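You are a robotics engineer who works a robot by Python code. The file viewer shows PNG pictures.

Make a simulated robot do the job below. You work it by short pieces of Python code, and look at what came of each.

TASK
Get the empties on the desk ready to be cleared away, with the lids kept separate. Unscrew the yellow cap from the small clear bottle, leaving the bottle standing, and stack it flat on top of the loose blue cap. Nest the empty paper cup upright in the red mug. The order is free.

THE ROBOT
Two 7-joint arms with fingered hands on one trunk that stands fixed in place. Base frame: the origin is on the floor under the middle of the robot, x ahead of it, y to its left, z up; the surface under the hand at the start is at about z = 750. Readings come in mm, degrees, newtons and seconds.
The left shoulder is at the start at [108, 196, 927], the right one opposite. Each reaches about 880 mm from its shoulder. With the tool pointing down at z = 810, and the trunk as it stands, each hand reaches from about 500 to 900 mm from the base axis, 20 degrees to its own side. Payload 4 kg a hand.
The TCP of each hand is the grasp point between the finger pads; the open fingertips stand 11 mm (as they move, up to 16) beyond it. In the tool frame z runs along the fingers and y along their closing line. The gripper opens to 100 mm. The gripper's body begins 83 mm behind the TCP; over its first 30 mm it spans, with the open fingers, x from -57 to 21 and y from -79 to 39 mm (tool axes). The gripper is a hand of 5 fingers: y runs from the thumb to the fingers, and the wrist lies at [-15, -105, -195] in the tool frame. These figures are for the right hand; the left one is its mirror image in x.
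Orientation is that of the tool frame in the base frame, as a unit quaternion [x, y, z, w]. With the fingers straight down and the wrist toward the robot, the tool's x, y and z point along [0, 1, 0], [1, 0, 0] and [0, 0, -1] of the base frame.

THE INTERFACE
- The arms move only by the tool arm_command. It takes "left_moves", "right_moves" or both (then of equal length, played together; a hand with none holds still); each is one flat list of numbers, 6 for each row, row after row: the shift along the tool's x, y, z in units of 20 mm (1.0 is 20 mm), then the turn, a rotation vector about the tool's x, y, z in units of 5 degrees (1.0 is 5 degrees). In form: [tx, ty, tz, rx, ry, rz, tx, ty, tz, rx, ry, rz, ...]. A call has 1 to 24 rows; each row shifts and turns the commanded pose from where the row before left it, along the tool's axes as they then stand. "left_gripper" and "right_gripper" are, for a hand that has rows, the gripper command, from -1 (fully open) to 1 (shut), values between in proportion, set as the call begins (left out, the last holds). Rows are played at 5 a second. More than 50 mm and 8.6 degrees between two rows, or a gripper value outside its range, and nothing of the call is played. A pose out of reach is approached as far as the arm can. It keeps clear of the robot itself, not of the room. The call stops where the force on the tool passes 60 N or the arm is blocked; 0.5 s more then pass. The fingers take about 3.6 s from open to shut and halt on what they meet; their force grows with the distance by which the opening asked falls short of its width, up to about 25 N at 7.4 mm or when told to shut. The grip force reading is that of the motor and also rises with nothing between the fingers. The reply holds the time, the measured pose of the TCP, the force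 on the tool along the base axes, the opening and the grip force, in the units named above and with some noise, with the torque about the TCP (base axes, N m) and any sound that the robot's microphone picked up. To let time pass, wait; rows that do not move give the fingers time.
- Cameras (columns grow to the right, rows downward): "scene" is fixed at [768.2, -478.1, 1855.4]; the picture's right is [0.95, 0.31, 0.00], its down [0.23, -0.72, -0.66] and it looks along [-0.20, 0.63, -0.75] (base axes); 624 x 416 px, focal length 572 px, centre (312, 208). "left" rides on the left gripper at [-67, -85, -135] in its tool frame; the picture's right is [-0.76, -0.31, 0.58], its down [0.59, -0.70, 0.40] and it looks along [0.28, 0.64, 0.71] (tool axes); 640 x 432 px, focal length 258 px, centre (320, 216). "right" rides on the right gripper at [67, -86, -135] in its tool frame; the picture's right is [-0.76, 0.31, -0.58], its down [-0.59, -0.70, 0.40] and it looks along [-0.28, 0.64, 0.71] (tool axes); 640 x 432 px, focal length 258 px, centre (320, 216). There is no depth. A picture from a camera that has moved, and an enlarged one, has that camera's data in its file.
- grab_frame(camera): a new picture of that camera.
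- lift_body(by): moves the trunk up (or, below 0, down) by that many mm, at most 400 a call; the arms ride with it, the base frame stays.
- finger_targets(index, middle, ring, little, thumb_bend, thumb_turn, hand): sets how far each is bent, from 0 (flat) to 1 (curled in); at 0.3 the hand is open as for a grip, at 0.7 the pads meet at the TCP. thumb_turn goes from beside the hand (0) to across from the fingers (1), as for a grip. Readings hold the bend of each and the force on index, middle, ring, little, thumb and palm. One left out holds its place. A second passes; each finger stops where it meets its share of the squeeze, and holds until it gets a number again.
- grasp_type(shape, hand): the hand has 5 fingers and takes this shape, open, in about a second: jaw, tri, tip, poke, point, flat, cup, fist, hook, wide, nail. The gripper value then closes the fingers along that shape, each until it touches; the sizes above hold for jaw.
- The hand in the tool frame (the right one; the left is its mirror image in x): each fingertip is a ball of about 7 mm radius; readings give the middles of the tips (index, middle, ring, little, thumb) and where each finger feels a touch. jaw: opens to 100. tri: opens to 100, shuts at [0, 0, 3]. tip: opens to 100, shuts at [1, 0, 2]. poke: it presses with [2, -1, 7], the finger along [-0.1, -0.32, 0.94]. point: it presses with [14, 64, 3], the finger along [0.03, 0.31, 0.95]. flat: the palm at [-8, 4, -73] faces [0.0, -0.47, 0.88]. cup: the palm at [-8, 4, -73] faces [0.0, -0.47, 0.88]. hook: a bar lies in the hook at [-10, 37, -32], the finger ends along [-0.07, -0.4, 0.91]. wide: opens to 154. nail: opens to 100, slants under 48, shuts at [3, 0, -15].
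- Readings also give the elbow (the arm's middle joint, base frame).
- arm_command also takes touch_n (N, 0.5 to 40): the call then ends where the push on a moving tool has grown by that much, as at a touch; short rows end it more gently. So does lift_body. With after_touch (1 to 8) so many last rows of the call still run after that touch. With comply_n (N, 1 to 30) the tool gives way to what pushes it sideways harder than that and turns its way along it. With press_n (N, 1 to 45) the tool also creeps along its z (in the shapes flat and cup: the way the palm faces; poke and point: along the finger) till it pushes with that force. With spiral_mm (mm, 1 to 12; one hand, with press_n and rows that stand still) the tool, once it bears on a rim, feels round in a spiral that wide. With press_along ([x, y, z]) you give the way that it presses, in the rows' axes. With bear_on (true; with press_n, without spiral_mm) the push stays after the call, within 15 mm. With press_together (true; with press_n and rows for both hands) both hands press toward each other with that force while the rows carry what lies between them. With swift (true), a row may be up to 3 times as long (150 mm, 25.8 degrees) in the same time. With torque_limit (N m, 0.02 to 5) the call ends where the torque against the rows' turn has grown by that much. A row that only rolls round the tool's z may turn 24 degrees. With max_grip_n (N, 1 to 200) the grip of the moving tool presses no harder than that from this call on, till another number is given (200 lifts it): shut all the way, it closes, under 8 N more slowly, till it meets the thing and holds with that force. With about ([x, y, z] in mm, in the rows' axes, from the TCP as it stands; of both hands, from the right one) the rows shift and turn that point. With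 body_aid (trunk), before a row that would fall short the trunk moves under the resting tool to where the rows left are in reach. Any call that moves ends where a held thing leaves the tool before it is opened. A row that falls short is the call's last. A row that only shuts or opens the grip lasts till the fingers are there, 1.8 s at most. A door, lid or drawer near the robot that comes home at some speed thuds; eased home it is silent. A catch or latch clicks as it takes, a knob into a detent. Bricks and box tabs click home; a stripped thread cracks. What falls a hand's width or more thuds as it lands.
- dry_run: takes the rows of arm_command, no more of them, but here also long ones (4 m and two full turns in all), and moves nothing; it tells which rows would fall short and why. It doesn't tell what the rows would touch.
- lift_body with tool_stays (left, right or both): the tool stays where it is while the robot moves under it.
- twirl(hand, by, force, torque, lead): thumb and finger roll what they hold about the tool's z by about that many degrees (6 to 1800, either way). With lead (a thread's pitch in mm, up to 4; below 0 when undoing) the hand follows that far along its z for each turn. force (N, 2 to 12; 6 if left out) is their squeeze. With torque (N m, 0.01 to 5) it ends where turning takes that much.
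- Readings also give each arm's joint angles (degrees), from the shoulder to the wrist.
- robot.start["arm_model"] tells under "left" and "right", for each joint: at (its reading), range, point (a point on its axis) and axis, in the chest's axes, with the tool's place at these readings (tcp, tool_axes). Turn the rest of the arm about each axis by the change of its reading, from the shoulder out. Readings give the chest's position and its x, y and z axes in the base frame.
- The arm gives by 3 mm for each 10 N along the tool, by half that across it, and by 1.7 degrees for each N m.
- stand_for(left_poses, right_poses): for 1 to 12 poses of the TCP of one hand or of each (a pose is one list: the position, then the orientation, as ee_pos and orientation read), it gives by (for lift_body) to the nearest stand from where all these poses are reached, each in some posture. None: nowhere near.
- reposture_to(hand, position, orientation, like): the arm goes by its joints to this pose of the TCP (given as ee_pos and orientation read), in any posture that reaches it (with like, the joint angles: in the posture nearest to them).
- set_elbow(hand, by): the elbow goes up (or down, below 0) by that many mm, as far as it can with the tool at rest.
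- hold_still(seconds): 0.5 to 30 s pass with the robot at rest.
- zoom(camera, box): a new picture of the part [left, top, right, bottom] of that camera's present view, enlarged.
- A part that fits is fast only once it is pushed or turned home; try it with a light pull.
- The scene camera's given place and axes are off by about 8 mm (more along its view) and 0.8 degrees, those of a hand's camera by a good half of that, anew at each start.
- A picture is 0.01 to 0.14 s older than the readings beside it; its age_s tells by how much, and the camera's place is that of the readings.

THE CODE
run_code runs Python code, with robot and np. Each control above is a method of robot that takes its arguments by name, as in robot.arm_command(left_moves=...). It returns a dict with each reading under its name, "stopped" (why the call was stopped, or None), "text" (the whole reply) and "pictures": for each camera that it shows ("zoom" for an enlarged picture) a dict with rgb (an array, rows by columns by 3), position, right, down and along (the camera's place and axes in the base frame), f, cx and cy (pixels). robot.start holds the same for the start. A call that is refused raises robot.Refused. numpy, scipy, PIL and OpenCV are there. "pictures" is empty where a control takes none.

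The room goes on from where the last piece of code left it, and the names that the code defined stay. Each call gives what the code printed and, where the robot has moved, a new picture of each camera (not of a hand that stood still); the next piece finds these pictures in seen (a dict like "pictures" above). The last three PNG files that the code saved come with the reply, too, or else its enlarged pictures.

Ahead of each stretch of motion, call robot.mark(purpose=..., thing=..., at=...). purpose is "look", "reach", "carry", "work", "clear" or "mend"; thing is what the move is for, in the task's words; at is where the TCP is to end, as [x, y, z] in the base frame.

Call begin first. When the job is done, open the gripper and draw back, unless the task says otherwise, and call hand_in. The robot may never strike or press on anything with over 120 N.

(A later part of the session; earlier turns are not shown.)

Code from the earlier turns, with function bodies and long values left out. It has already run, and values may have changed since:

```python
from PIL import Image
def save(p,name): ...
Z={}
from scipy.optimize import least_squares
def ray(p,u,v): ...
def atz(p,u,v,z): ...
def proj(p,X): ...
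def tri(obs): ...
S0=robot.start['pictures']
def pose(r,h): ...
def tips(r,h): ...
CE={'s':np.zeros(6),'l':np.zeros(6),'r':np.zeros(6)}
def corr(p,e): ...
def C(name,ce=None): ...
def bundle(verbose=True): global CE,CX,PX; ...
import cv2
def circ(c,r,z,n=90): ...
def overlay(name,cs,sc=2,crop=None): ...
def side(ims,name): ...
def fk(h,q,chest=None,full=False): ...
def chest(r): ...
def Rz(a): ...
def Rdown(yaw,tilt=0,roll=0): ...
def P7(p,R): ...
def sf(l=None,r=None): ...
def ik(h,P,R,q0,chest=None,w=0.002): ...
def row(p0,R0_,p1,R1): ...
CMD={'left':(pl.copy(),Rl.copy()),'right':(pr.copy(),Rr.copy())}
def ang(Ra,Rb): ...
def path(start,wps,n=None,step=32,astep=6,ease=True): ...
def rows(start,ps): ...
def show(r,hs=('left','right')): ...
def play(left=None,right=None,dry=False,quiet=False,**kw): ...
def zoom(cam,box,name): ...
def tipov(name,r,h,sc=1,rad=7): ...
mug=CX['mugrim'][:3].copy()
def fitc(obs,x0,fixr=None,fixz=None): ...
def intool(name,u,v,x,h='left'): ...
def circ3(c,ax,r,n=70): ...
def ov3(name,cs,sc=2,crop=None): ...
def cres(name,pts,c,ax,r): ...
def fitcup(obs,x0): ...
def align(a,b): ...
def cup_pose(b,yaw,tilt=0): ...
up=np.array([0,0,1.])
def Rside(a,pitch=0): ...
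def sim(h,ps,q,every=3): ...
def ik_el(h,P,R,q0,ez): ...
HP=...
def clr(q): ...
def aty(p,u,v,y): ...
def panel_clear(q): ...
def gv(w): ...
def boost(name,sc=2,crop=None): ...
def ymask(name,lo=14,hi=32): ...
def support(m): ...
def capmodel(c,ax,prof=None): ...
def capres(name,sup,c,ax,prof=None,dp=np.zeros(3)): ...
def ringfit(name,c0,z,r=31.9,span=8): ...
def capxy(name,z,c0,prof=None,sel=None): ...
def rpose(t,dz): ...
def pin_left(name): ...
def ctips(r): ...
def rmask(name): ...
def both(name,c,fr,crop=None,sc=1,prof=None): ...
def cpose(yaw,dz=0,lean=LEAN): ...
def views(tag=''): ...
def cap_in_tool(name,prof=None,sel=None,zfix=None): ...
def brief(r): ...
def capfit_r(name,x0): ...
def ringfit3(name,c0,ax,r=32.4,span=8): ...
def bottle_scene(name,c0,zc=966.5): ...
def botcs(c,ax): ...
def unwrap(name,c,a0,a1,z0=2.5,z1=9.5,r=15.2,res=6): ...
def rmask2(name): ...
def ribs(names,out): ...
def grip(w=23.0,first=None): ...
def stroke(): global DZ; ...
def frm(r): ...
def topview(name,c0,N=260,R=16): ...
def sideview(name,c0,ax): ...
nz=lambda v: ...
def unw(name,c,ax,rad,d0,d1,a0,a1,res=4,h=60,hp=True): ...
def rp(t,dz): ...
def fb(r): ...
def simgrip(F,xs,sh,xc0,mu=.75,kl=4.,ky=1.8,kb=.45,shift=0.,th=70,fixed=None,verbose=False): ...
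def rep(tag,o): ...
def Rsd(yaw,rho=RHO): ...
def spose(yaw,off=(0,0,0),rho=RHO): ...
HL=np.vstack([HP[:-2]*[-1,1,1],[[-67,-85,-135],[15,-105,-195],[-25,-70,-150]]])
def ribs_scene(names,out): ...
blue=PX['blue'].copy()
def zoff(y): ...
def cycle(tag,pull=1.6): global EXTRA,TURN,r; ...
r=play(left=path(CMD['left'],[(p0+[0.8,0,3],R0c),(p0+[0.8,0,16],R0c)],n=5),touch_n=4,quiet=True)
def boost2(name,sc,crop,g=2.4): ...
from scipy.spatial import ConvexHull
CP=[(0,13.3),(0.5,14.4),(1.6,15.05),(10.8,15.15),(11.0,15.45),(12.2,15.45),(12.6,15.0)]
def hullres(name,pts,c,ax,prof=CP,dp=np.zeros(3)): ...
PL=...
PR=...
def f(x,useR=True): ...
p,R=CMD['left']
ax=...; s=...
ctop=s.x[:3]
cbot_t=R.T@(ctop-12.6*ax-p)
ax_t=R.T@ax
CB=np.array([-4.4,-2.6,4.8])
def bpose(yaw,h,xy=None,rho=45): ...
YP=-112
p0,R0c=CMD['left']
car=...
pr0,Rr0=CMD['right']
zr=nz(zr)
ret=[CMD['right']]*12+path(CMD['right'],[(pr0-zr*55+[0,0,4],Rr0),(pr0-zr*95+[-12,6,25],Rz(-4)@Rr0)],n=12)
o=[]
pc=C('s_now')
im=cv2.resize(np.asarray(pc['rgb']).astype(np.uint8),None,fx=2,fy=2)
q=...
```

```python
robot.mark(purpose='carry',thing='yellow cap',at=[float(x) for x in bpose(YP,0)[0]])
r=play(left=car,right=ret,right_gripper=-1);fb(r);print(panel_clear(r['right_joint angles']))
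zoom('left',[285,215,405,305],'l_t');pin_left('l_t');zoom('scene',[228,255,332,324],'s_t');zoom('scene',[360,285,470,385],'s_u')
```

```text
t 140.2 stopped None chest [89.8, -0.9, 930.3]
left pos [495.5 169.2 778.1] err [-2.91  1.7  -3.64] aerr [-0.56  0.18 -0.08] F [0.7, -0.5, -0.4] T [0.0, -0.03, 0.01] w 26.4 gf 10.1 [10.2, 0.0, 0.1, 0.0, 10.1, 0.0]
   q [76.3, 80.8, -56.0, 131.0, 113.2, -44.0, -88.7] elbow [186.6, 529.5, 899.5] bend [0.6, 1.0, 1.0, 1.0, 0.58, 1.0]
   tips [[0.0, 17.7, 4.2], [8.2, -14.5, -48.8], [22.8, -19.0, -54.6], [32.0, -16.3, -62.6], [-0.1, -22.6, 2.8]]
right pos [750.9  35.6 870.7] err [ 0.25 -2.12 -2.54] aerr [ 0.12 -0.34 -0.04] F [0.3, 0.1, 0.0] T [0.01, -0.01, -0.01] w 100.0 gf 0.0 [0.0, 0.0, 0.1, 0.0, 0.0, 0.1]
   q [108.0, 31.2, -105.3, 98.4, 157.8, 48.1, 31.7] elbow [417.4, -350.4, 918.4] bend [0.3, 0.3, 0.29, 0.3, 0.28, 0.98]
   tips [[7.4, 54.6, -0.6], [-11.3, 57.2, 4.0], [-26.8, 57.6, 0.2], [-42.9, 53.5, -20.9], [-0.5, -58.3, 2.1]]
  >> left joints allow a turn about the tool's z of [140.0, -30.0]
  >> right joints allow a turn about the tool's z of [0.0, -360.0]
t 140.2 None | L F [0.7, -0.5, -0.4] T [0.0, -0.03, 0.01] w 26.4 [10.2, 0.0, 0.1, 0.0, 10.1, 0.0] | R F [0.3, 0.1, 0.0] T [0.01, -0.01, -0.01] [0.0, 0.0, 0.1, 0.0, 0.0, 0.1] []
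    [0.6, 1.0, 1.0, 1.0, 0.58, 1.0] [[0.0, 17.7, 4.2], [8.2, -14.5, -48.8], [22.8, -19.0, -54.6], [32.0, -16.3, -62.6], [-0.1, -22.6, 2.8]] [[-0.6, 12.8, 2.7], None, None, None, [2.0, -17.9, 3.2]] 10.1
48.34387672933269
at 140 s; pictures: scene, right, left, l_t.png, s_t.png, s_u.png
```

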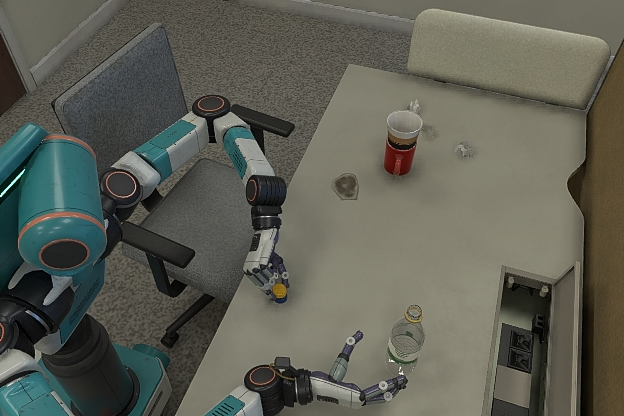

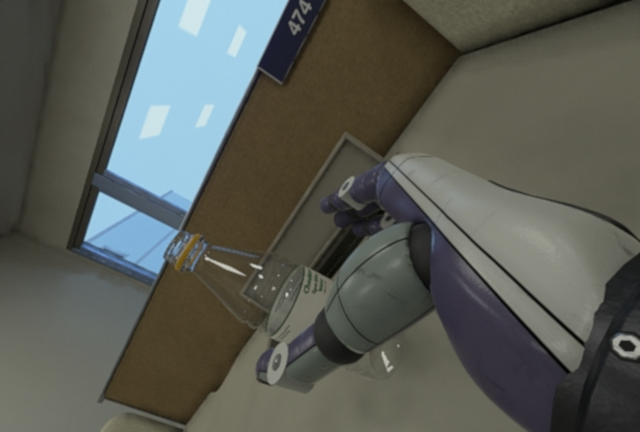

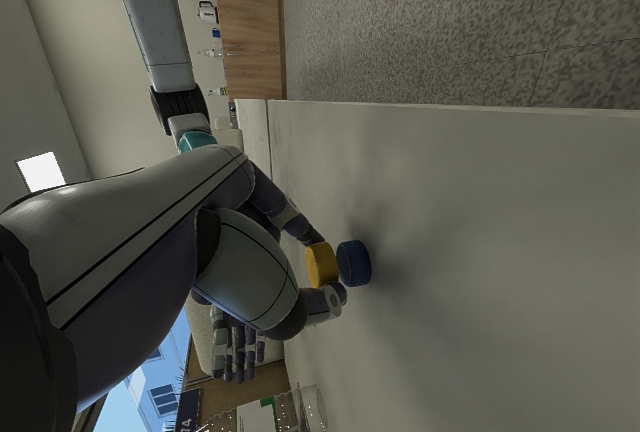

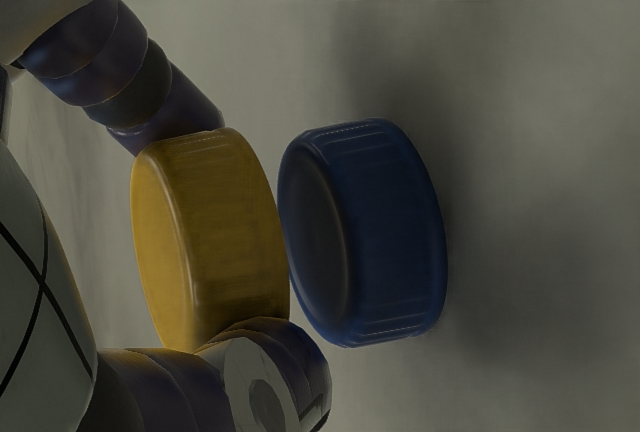

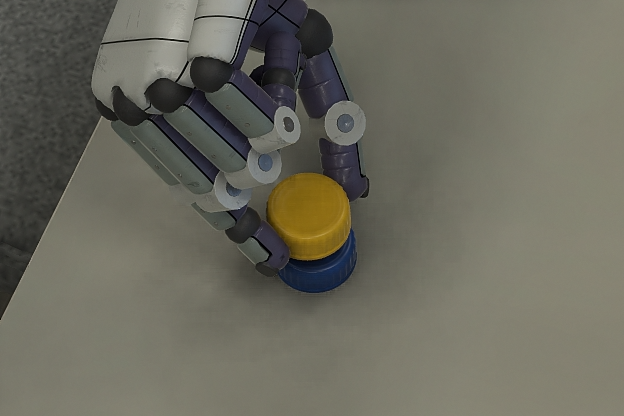

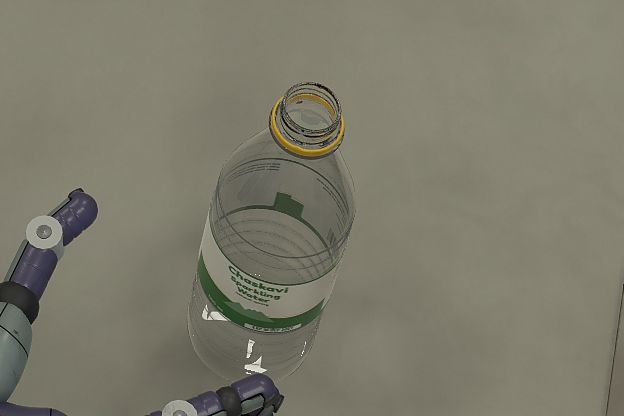

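```python
def cmask(name,col):
    im=np.asarray(Z[name]['rgb']).astype(float);R_,G_,B_=im[...,0],im[...,1],im[...,2]
    m=((R_-B_)/(R_+B_+8)>.34)&(R_>G_) if col=='y' else ((B_-R_)/(R_+B_+8)>.13)&(G_>R_+2)
    m=cv2.morphologyEx(m.astype(np.uint8),cv2.MORPH_OPEN,np.ones((3,3),np.uint8));n,l,s,_=cv2.connectedComponentsWithStats(m);return (l==1+np.argmax(s[1:,4])).astype(np.uint8)
def edgepts(name,col):
    m=cmask(name,col);c=max(cv2.findContours(m,cv2.RETR_EXTERNAL,cv2.CHAIN_APPROX_NONE)[0],key=len)[:,0].astype(float);ce=c.mean(0)
    im=np.asarray(Z[name]['rgb']).astype(float);out=[]
    for p_ in c[::3]:
        d=nz(p_-ce);u,v=(p_+4*d).round().astype(int);px=im[v,u]
        if px[1]>55 and px[2]<px[1] and (px[0]-px[2])/(px[0]+px[2])<.2: out.append(p_+.5*d)
    return np.array(out)
def fit2(ln,sn,out):
    E={(ln,'y'):edgepts(ln,'y'),(ln,'b'):edgepts(ln,'b'),(sn,'y'):edgepts(sn,'y'),(sn,'b'):edgepts(sn,'b'),('s_blue','b'):edgepts('s_blue','b')}
    def geo(x,n,col):
        pr=[(d*x[12],rr*x[11]) for d,rr in CP];return (x[:3]+(x[3:6] if col=='y' else 0)+(x[8:11] if n==ln else 0)),(nz([x[6],x[7],1]) if col=='y' else up),pr
    def f(x):
        e=[]
        for (n,col),pts in E.items(): e+=list(hullres(n,pts,*geo(x,n,col))/.2)
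        return e+list(x[8:11]/3)+[(x[2]-763)/1.5]
    s=least_squares(f,list(blue)+[0,0,20,0,0,0,0,0,1,1],loss='soft_l1');x=s.x;sd=np.sqrt(np.diag(np.linalg.inv(s.jac.T@s.jac)))
    print('blue',x[:3],'yellow-blue',x[3:6],'sd',sd[3:6],'tilt',np.degrees(x[6:8]),'dp',x[8:11],'scale',x[11:],'rms',np.std(s.fun)*.2)
    ims=[]
    for n,sc in((ln,2),(sn,5)):
        cs=[]
        for col in 'yb': c,a,pr=geo(x,n,col);cs+=[circ3(c-a*pr[i][0],a,pr[i][1]) for i in(2,5)]
        uv=proj(C(n),np.vstack(cs));lo=np.maximum(uv.min(0)-20,0).astype(int);hi=(uv.max(0)+20).astype(int);ims.append(ov3(n,cs,sc,[lo[0],lo[1],hi[0],hi[1]]))
    side(ims,out);return x
x=fit2('l_t','s_t','q8.png')
print(ringfit3('s_u',np.array([791,101,861.5]),up))
```

```text
blue [499.34 169.47 763.86] yellow-blue [-1.49 -0.95 22.78] sd [0.08 0.12 0.07] tilt [ 1.24 -1.05] dp [ 3.25 -0.35  1.19] scale [1.01 1.09] rms 0.28994334197559307
(array([790.2,  98.4,  32.4]), np.float64(-10.383585347729142))
at 140 s; pictures: q8.png
```

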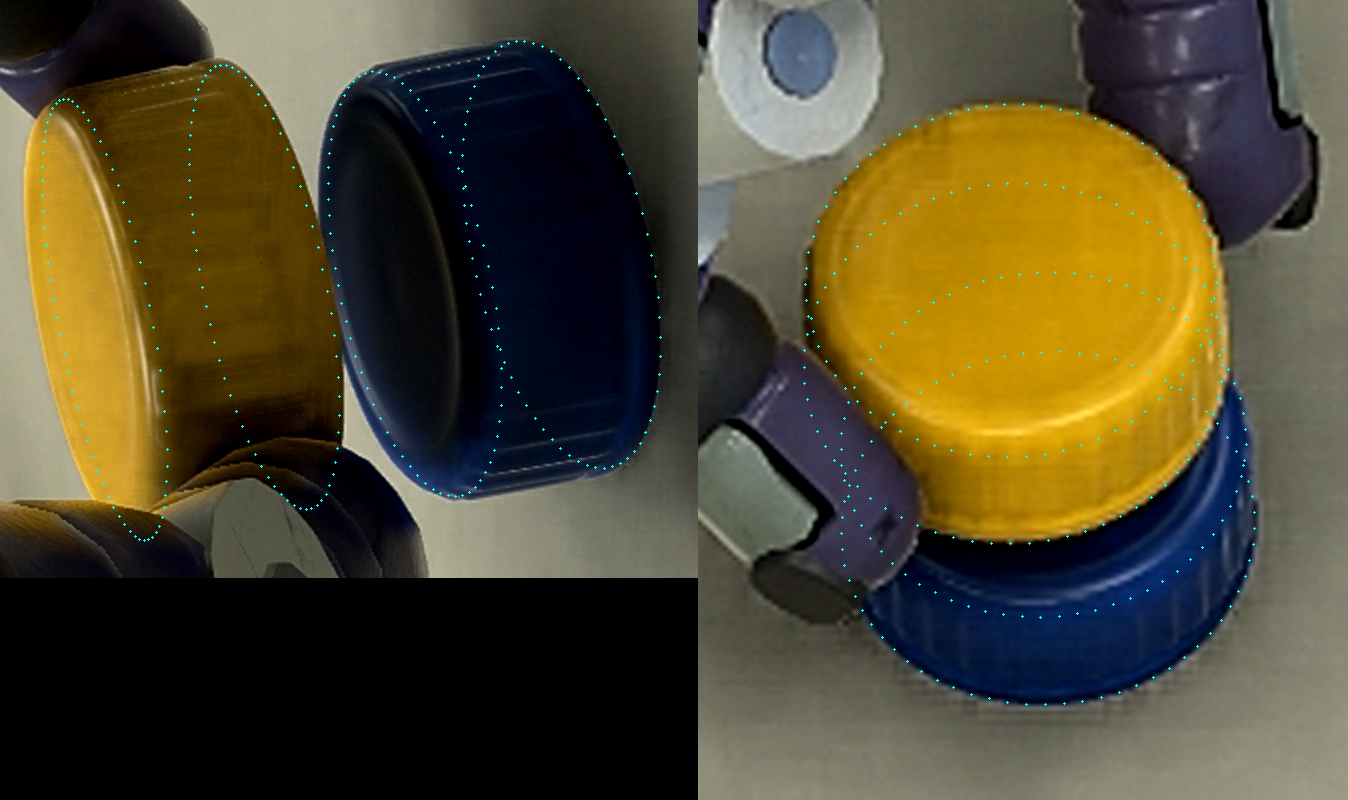

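```python
p0,R0c=CMD['left'];axy=nz([x[6],x[7],1]);Rt=align(axy,up);bpt=p0+R0c@CB
off=x[3:6]-13.5*axy;R1=Rt@R0c;p1=bpt+[-off[0],-off[1],-(off[2]-3.0)]-R1@CB
r=play(left=path(CMD['left'],[(p1,R1)],n=3),max_grip_n=4,quiet=True);fb(r)
zoom('left',[285,215,405,305],'l_t');pin_left('l_t');zoom('scene',[228,255,332,324],'s_t');x=fit2('l_t','s_t','q9.png')
```

```text
t 141.3 None | L F [0.1, -1.0, 0.3] T [0.0, -0.01, 0.0] w 25.2 [5.5, 0.0, 0.0, 0.1, 5.4, 0.1] | R F [-0.4, -0.7, -0.4] T [0.02, 0.02, -0.01] [0.0, 0.0, 0.0, 0.0, 0.1, 0.0] []
    [0.6, 1.0, 1.0, 1.0, 0.57, 1.0] [[0.0, 17.7, 4.2], [7.9, -15.0, -45.8], [23.1, -18.6, -52.9], [31.7, -17.2, -60.9], [-0.6, -23.9, 2.8]] [[-2.0, 13.3, 3.5], None, None, None, [0.1, -17.6, 3.0]] 4.1
blue [499.15 169.85 763.49] yellow-blue [ 2.47 -3.42 22.31] sd [0.27 0.65 0.99] tilt [-0.13 -1.27] dp [ 8.22 -9.09 -7.33] scale [1.   1.14] rms 0.48927513687935326
at 141 s; pictures: scene, left, l_t.png, s_t.png, q9.png
```

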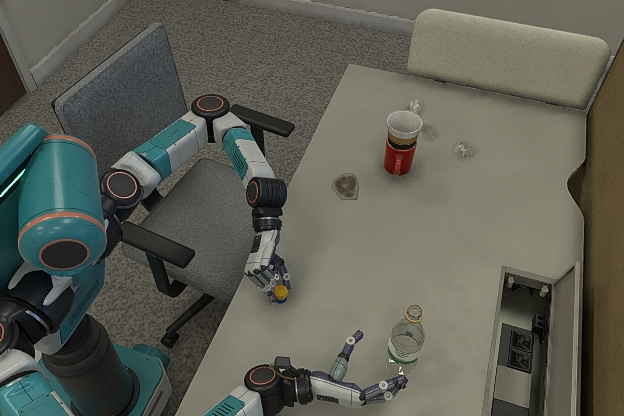

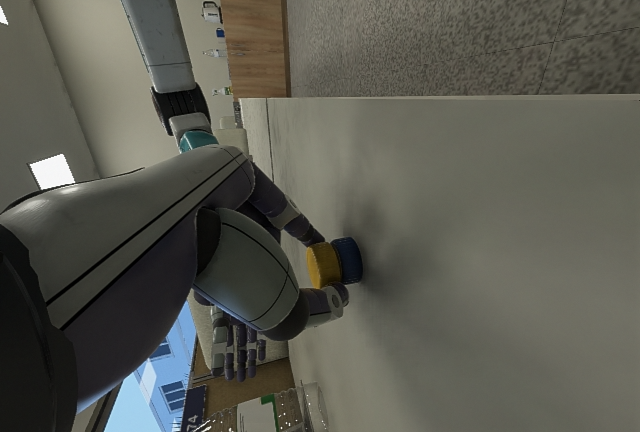

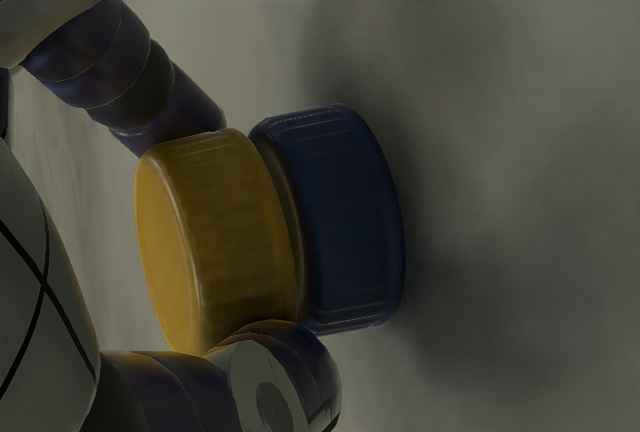

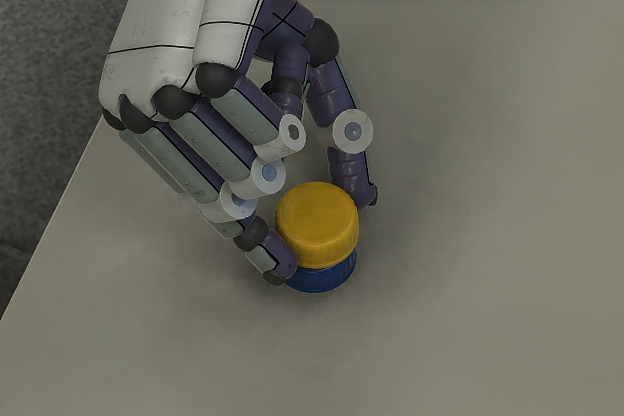

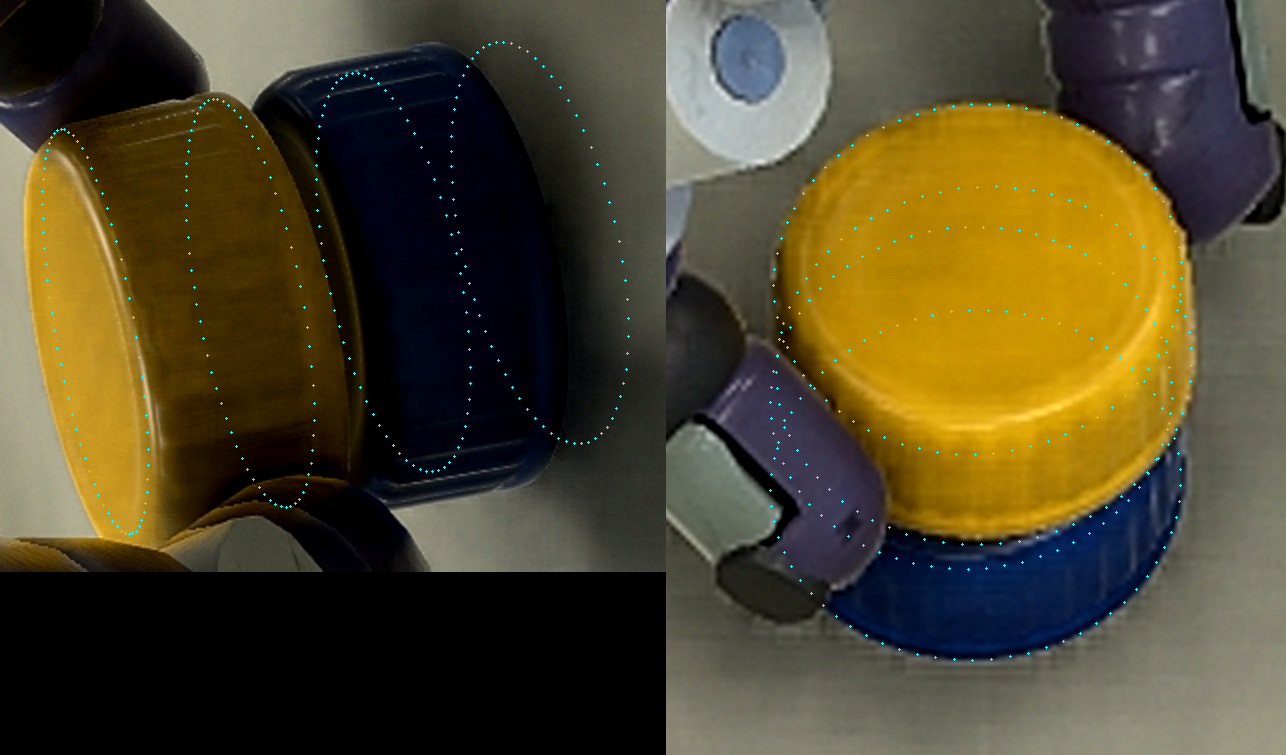

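```python
_ep=edgepts;MAN={}
def edgepts(n,col): return np.array(MAN[(n,col)],float) if (n,col) in MAN else _ep(n,col)
MAN[('l_t','b')]=[(250,131),(263,120),(295,111),(340,103),(360,116),(381,150),(398,200),(406,260),(402,300),(390,321),(350,331),(322,335)]
x=fit2('l_t','s_t','q10.png')
```

```text
blue [499.21 169.69 763.71] yellow-blue [ 1.36 -0.66 17.92] sd [0.12 0.29 0.35] tilt [-0.07 -0.96] dp [ 7.87 -9.45 -2.7 ] scale [1.   1.13] rms 0.5536966869400173
at 141 s; pictures: q10.png
```

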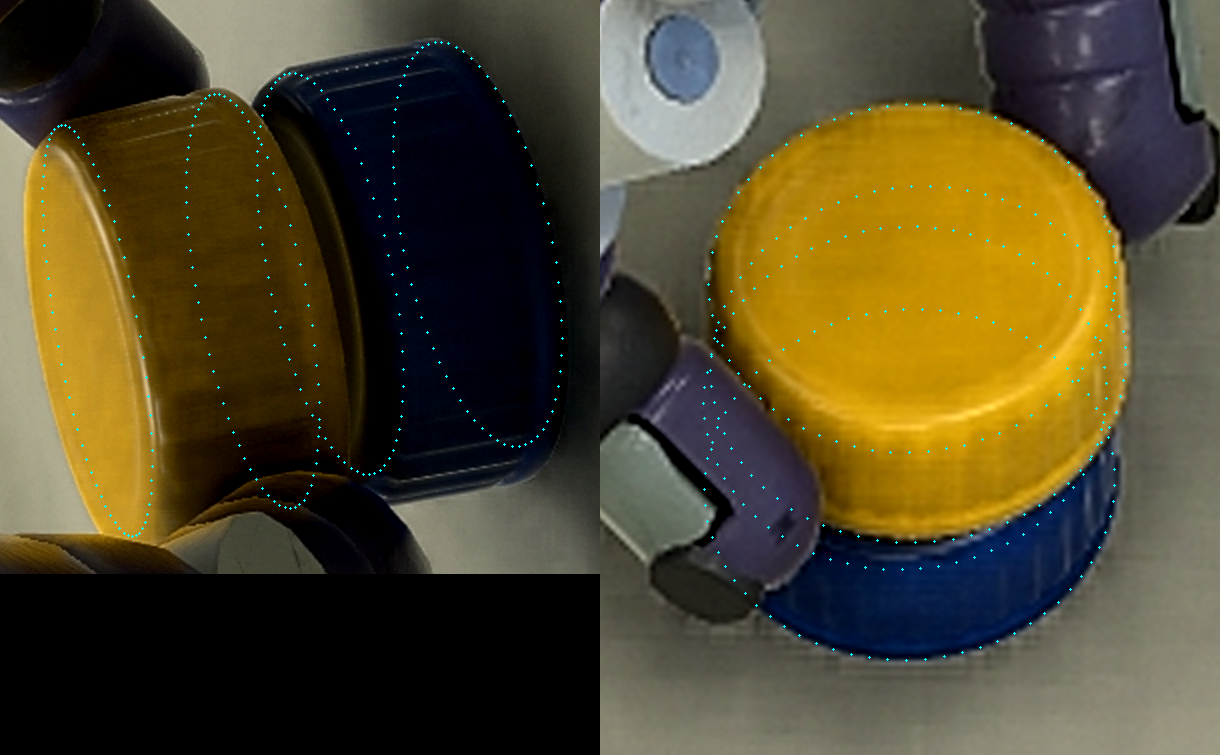

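```python
MAN[('l_t','y')]=[(171,347),(157,312),(143,255),(135,200),(137,168),(146,152),(160,143),(200,134),(232,128),(248,138),(266,165),(282,205),(293,255),(297,300)]
x=fit2('l_t','s_t','q11.png')
```

```text
blue [499.23 169.64 763.44] yellow-blue [ 0.9   0.98 15.56] sd [0.09 0.15 0.2 ] tilt [1.33 0.26] dp [0.57 1.89 2.59] scale [1.01 1.07] rms 0.5205592003589142
at 141 s; pictures: q11.png
```

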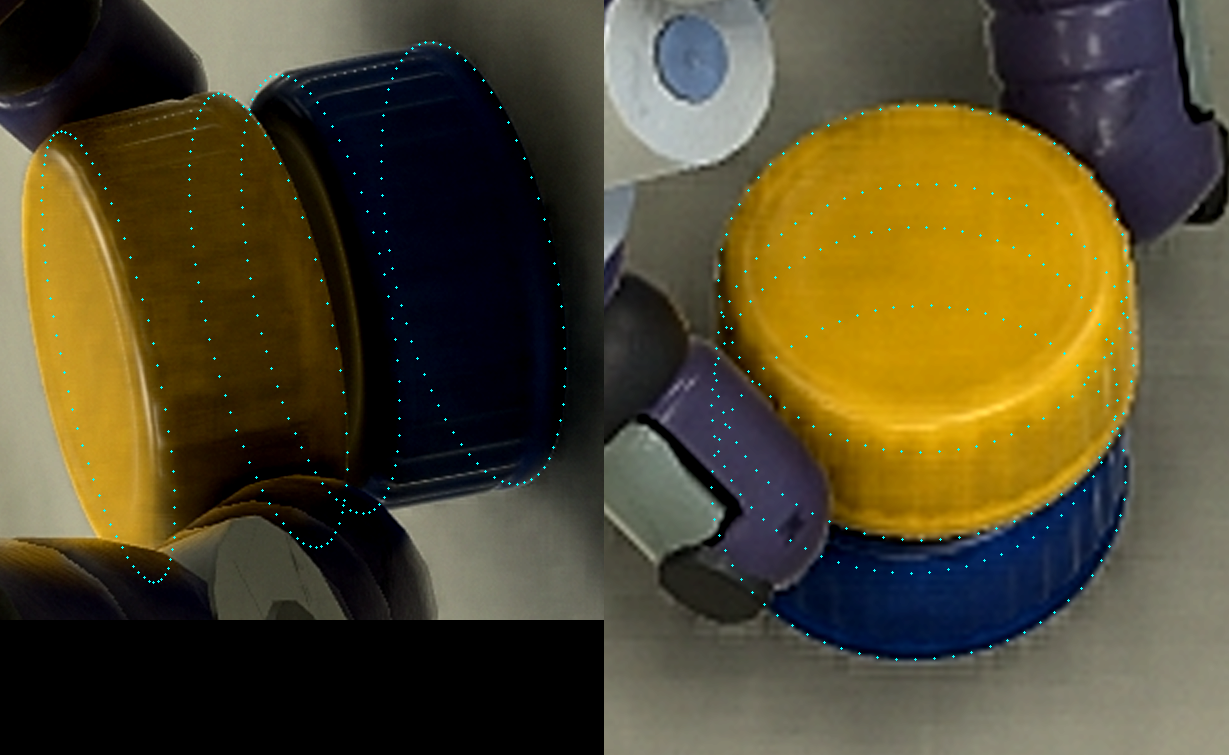

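```python
p0,R0c=CMD['left']
ps=[(p0+[-.7,-.9,-d],R0c) for d in(.6,1.3,2.0,2.6,3.2,3.8,4.4)]
r=play(left=ps,touch_n=1.5,quiet=True);fb(r)
if r['stopped']: CMD['left']=(p0+[-.7,-.9,-2.5],R0c)
zoom('left',[285,215,405,305],'l_v');pin_left('l_v');zoom('scene',[228,255,332,324],'s_v')
side([boost2('l_v',2,[100,60,430,400]),ov3('s_v',[],5,[250,165,380,305])],'q12.png')
```

```text
t 143.1 None | L F [-0.3, 0.2, 0.6] T [0.0, -0.02, 0.0] w 27.8 [4.2, 0.0, 0.1, 0.0, 4.4, 0.0] | R F [-0.9, -0.3, 0.2] T [-0.04, -0.02, -0.04] [0.0, 0.0, 0.0, 0.1, 0.1, 0.1] []
    [0.6, 0.98, 1.0, 1.0, 0.57, 1.0] [[0.0, 17.7, 4.2], [8.0, -15.3, -44.3], [22.8, -18.8, -51.7], [32.7, -18.2, -59.3], [-0.1, -23.7, 3.1]] [[-0.5, 12.8, 2.0], None, None, None, [-0.2, -18.3, 3.1]] 4.0
at 143 s; pictures: scene, left, l_v.png, s_v.png, q12.png
```

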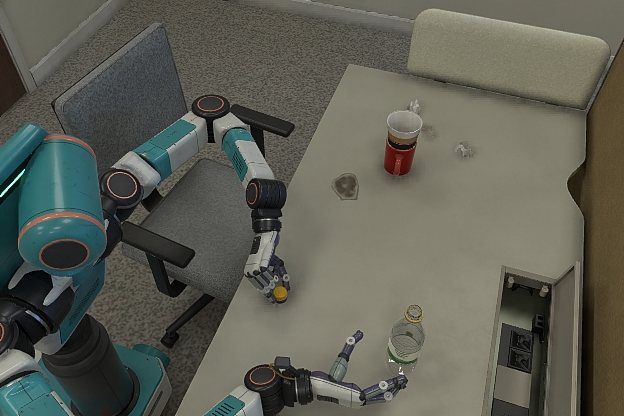

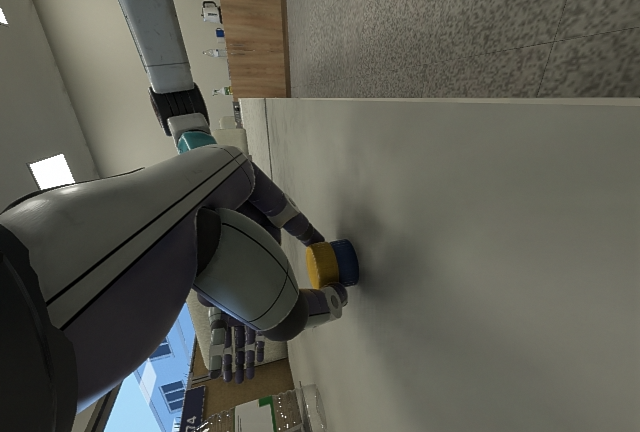

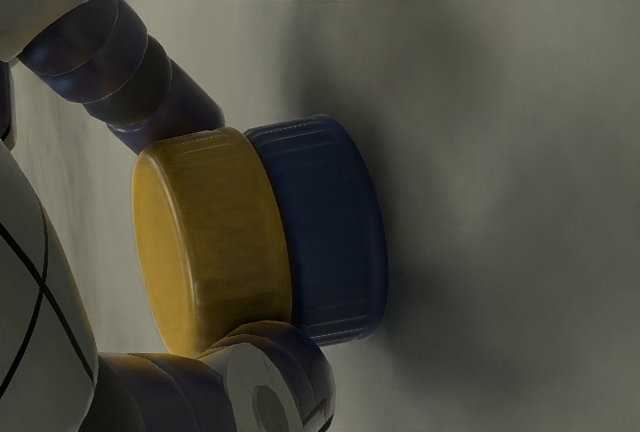

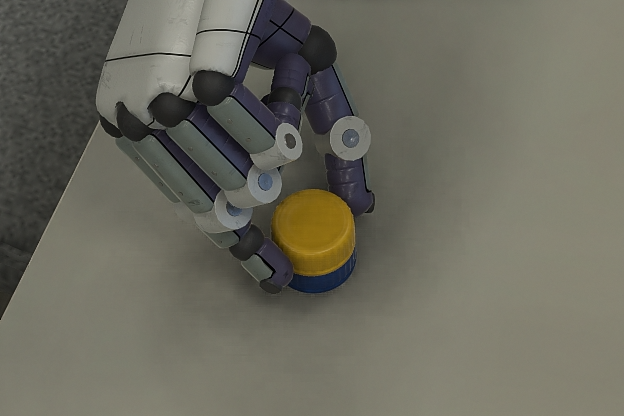

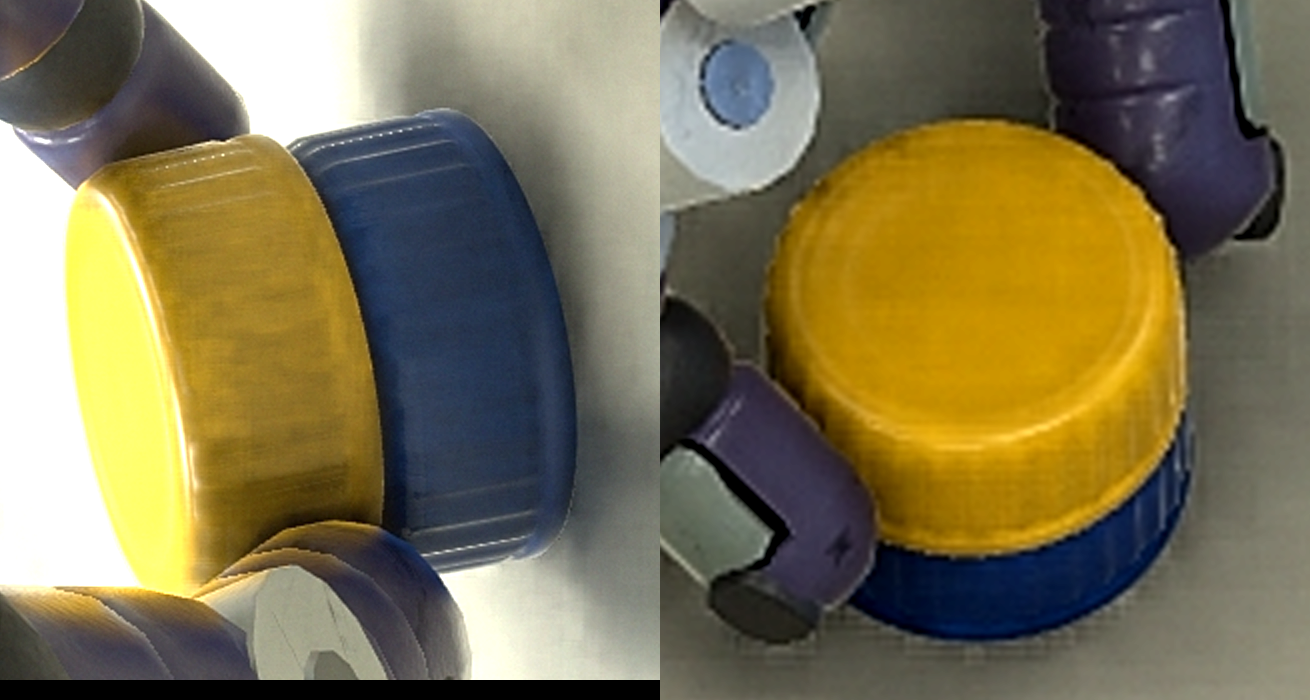

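```python
p0,R0c=CMD['left'];end=p0+[-15,25,105]
robot.mark(purpose='clear',thing='yellow cap',at=[float(v) for v in end])
r=play(left=[CMD['left']]*5,left_gripper=-1,quiet=True);fb(r)
T=np.array(r['left_fingertips'])
if T[0,1]>25 and T[4,1]<-28 and max(r['left_finger forces'])<.4:
    r=play(left=path(CMD['left'],[(p0+[0,0,30],R0c),(end,R0c)],n=9),max_grip_n=200);
zoom('scene',[228,262,332,331],'s_w');zoom('scene',[350,100,458,185],'s_x')
u,v=proj(corr(robot.grab_frame(camera='left')['pictures']['left'],CE['l']),blue);print(u,v)
if 54<u<586: zoom('left',[int(u-54),int(v-36),int(u+54),int(v+36)],'l_w')
```

```text
t 145.9 None | L F [0.1, 0.2, -0.3] T [-0.01, -0.01, 0.02] w 99.2 [0.0, 0.0, 0.0, 0.0, 0.1, 0.0] | R F [-0.4, -0.5, -0.3] T [-0.03, 0.03, 0.05] [0.1, 0.1, 0.0, 0.0, 0.0, 0.1] []
    [0.31, 0.91, 0.93, 0.96, 0.28, 0.98] [[0.5, 55.4, -0.6], [8.5, -12.7, -31.7], [24.7, -15.5, -39.0], [33.3, -16.0, -49.2], [0.1, -57.7, 2.7]] None 0.0
t 148.2 stopped None chest [90.1, -0.9, 930.3]
left pos [482.  193.9 875.5] err [-2.36  1.49 -0.57] aerr [-0.57  0.26  0.08] F [0.2, -0.4, 0.6] T [0.0, 0.0, -0.02] w 99.2 gf 0.0 [0.1, 0.0, 0.0, 0.1, 0.1, 0.0]
   q [82.9, 84.6, -45.8, 129.2, 125.4, -54.1, -87.3] elbow [167.0, 536.0, 921.2] bend [0.31, 0.91, 0.93, 0.96, 0.28, 0.98]
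   tips [[0.5, 55.4, -0.6], [8.5, -12.7, -31.7], [24.7, -15.5, -39.0], [33.3, -16.0, -49.2], [0.1, -57.7, 2.7]]
  >> left joints allow a turn about the tool's z of [150.0, -50.0]
432.0307241803038 240.9690973944881
at 148 s; pictures: scene, left, s_w.png, s_x.png, l_w.png
```

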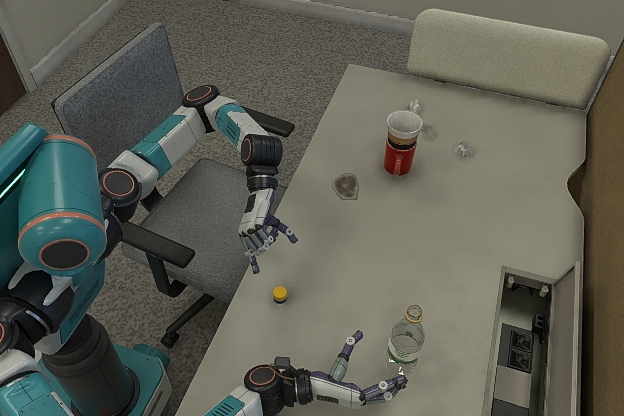

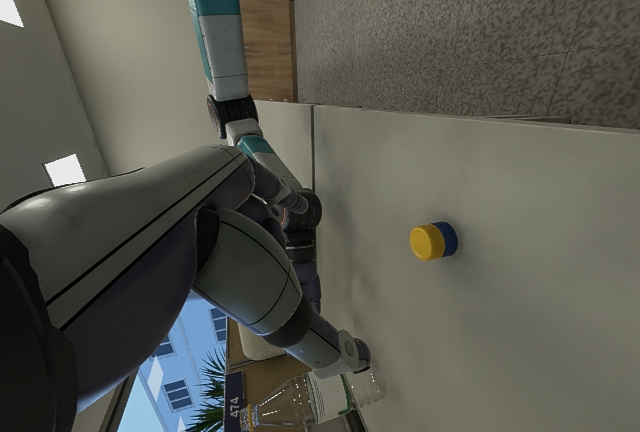

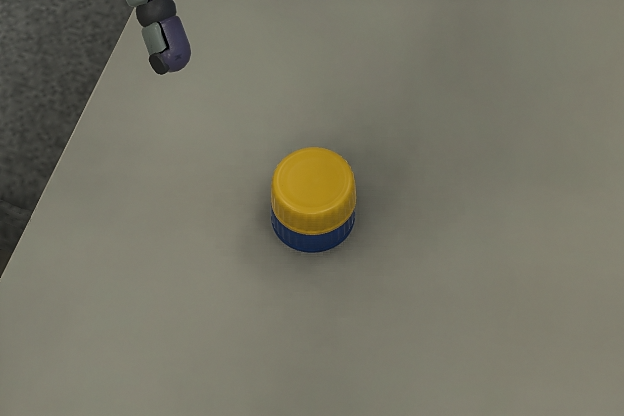

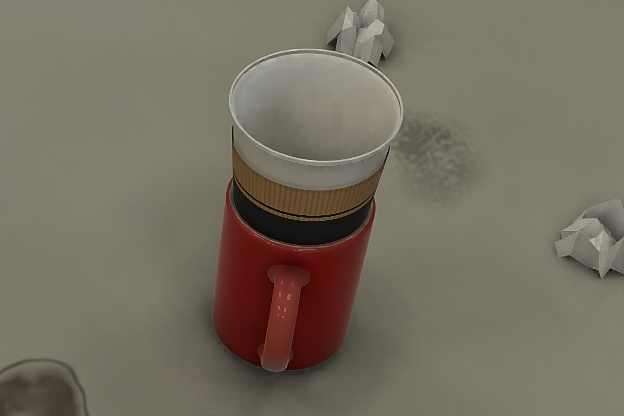

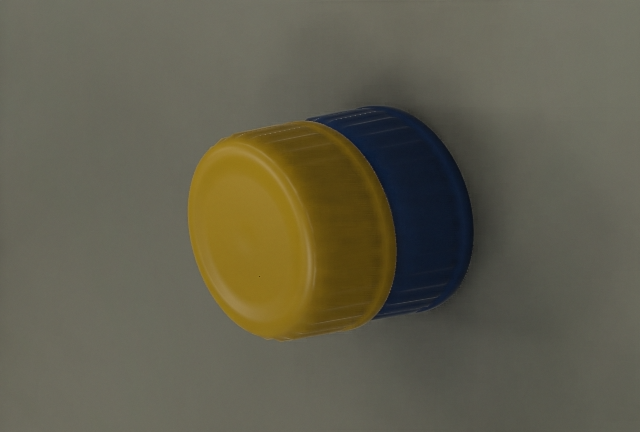

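```python
pts=[(229,99),(240,72),(270,53),(305,48),(350,56),(385,76),(403,108),(395,137),(365,158),(325,164),(280,157),(245,133)]
print('cup rim',fitc([('s_x',pts)],[656,666,905,45],None,903.5),'mug at start',mug)
def f(v):
    a=nz([v[0],v[1],1]);return cres('s_x',pts,np.array([656.9,667.0,847])+a*v[2],a,v[3])
s=least_squares(f,[0,0,57,45]);print('tilt',np.degrees(s.x[:2]),'depth',111-s.x[2],'r',s.x[3],np.std(s.fun))
zoom('scene',[360,285,470,385],'s_y');g_,_=ringfit3('s_y',np.array([791,101,861.5]),up);print('bottle moved',np.linalg.norm(g_[:2]-[829.4,100.7]))
print('right tips to bottle wall',np.linalg.norm(tips(r,'right')[:,:2]-g_[:2],axis=1)-39)
side([S0['scene']['rgb'],robot.grab_frame(camera='scene')['pictures']['scene']['rgb']],'final.png')
```

```text
cup rim (array([654.61, 677.52, 903.5 ,  46.1 ]), np.float64(0.5384626396939345)) mug at start [656.36 666.4  847.12]
tilt [-0.71 -1.51] depth 44.34438879532047 r 44.945466402432906 0.5249448832896878
bottle moved 39.27580582966081
right tips to bottle wall [52.29 47.61 48.71 61.78 55.16]
at 148 s; pictures: s_y.png, final.png
```

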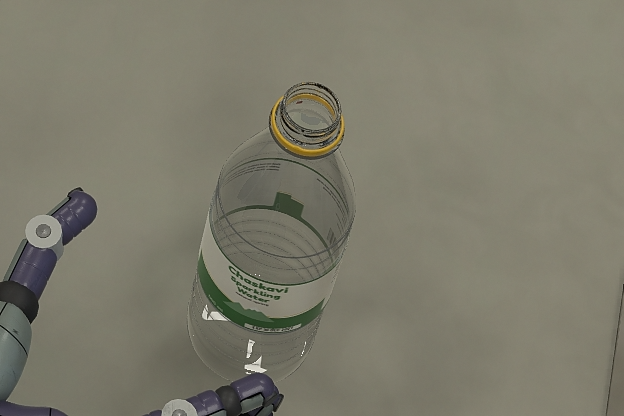

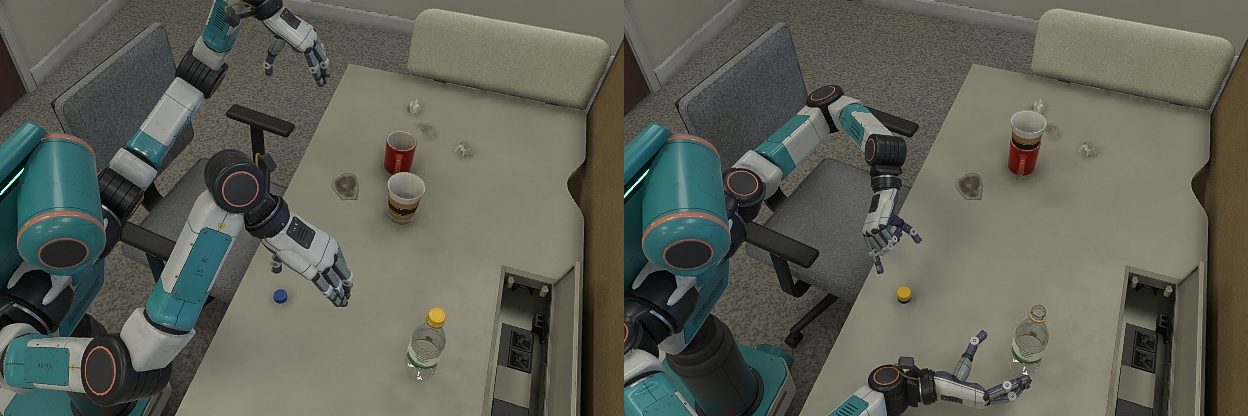

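Request:
hand_in()

```text
Handed in.
```

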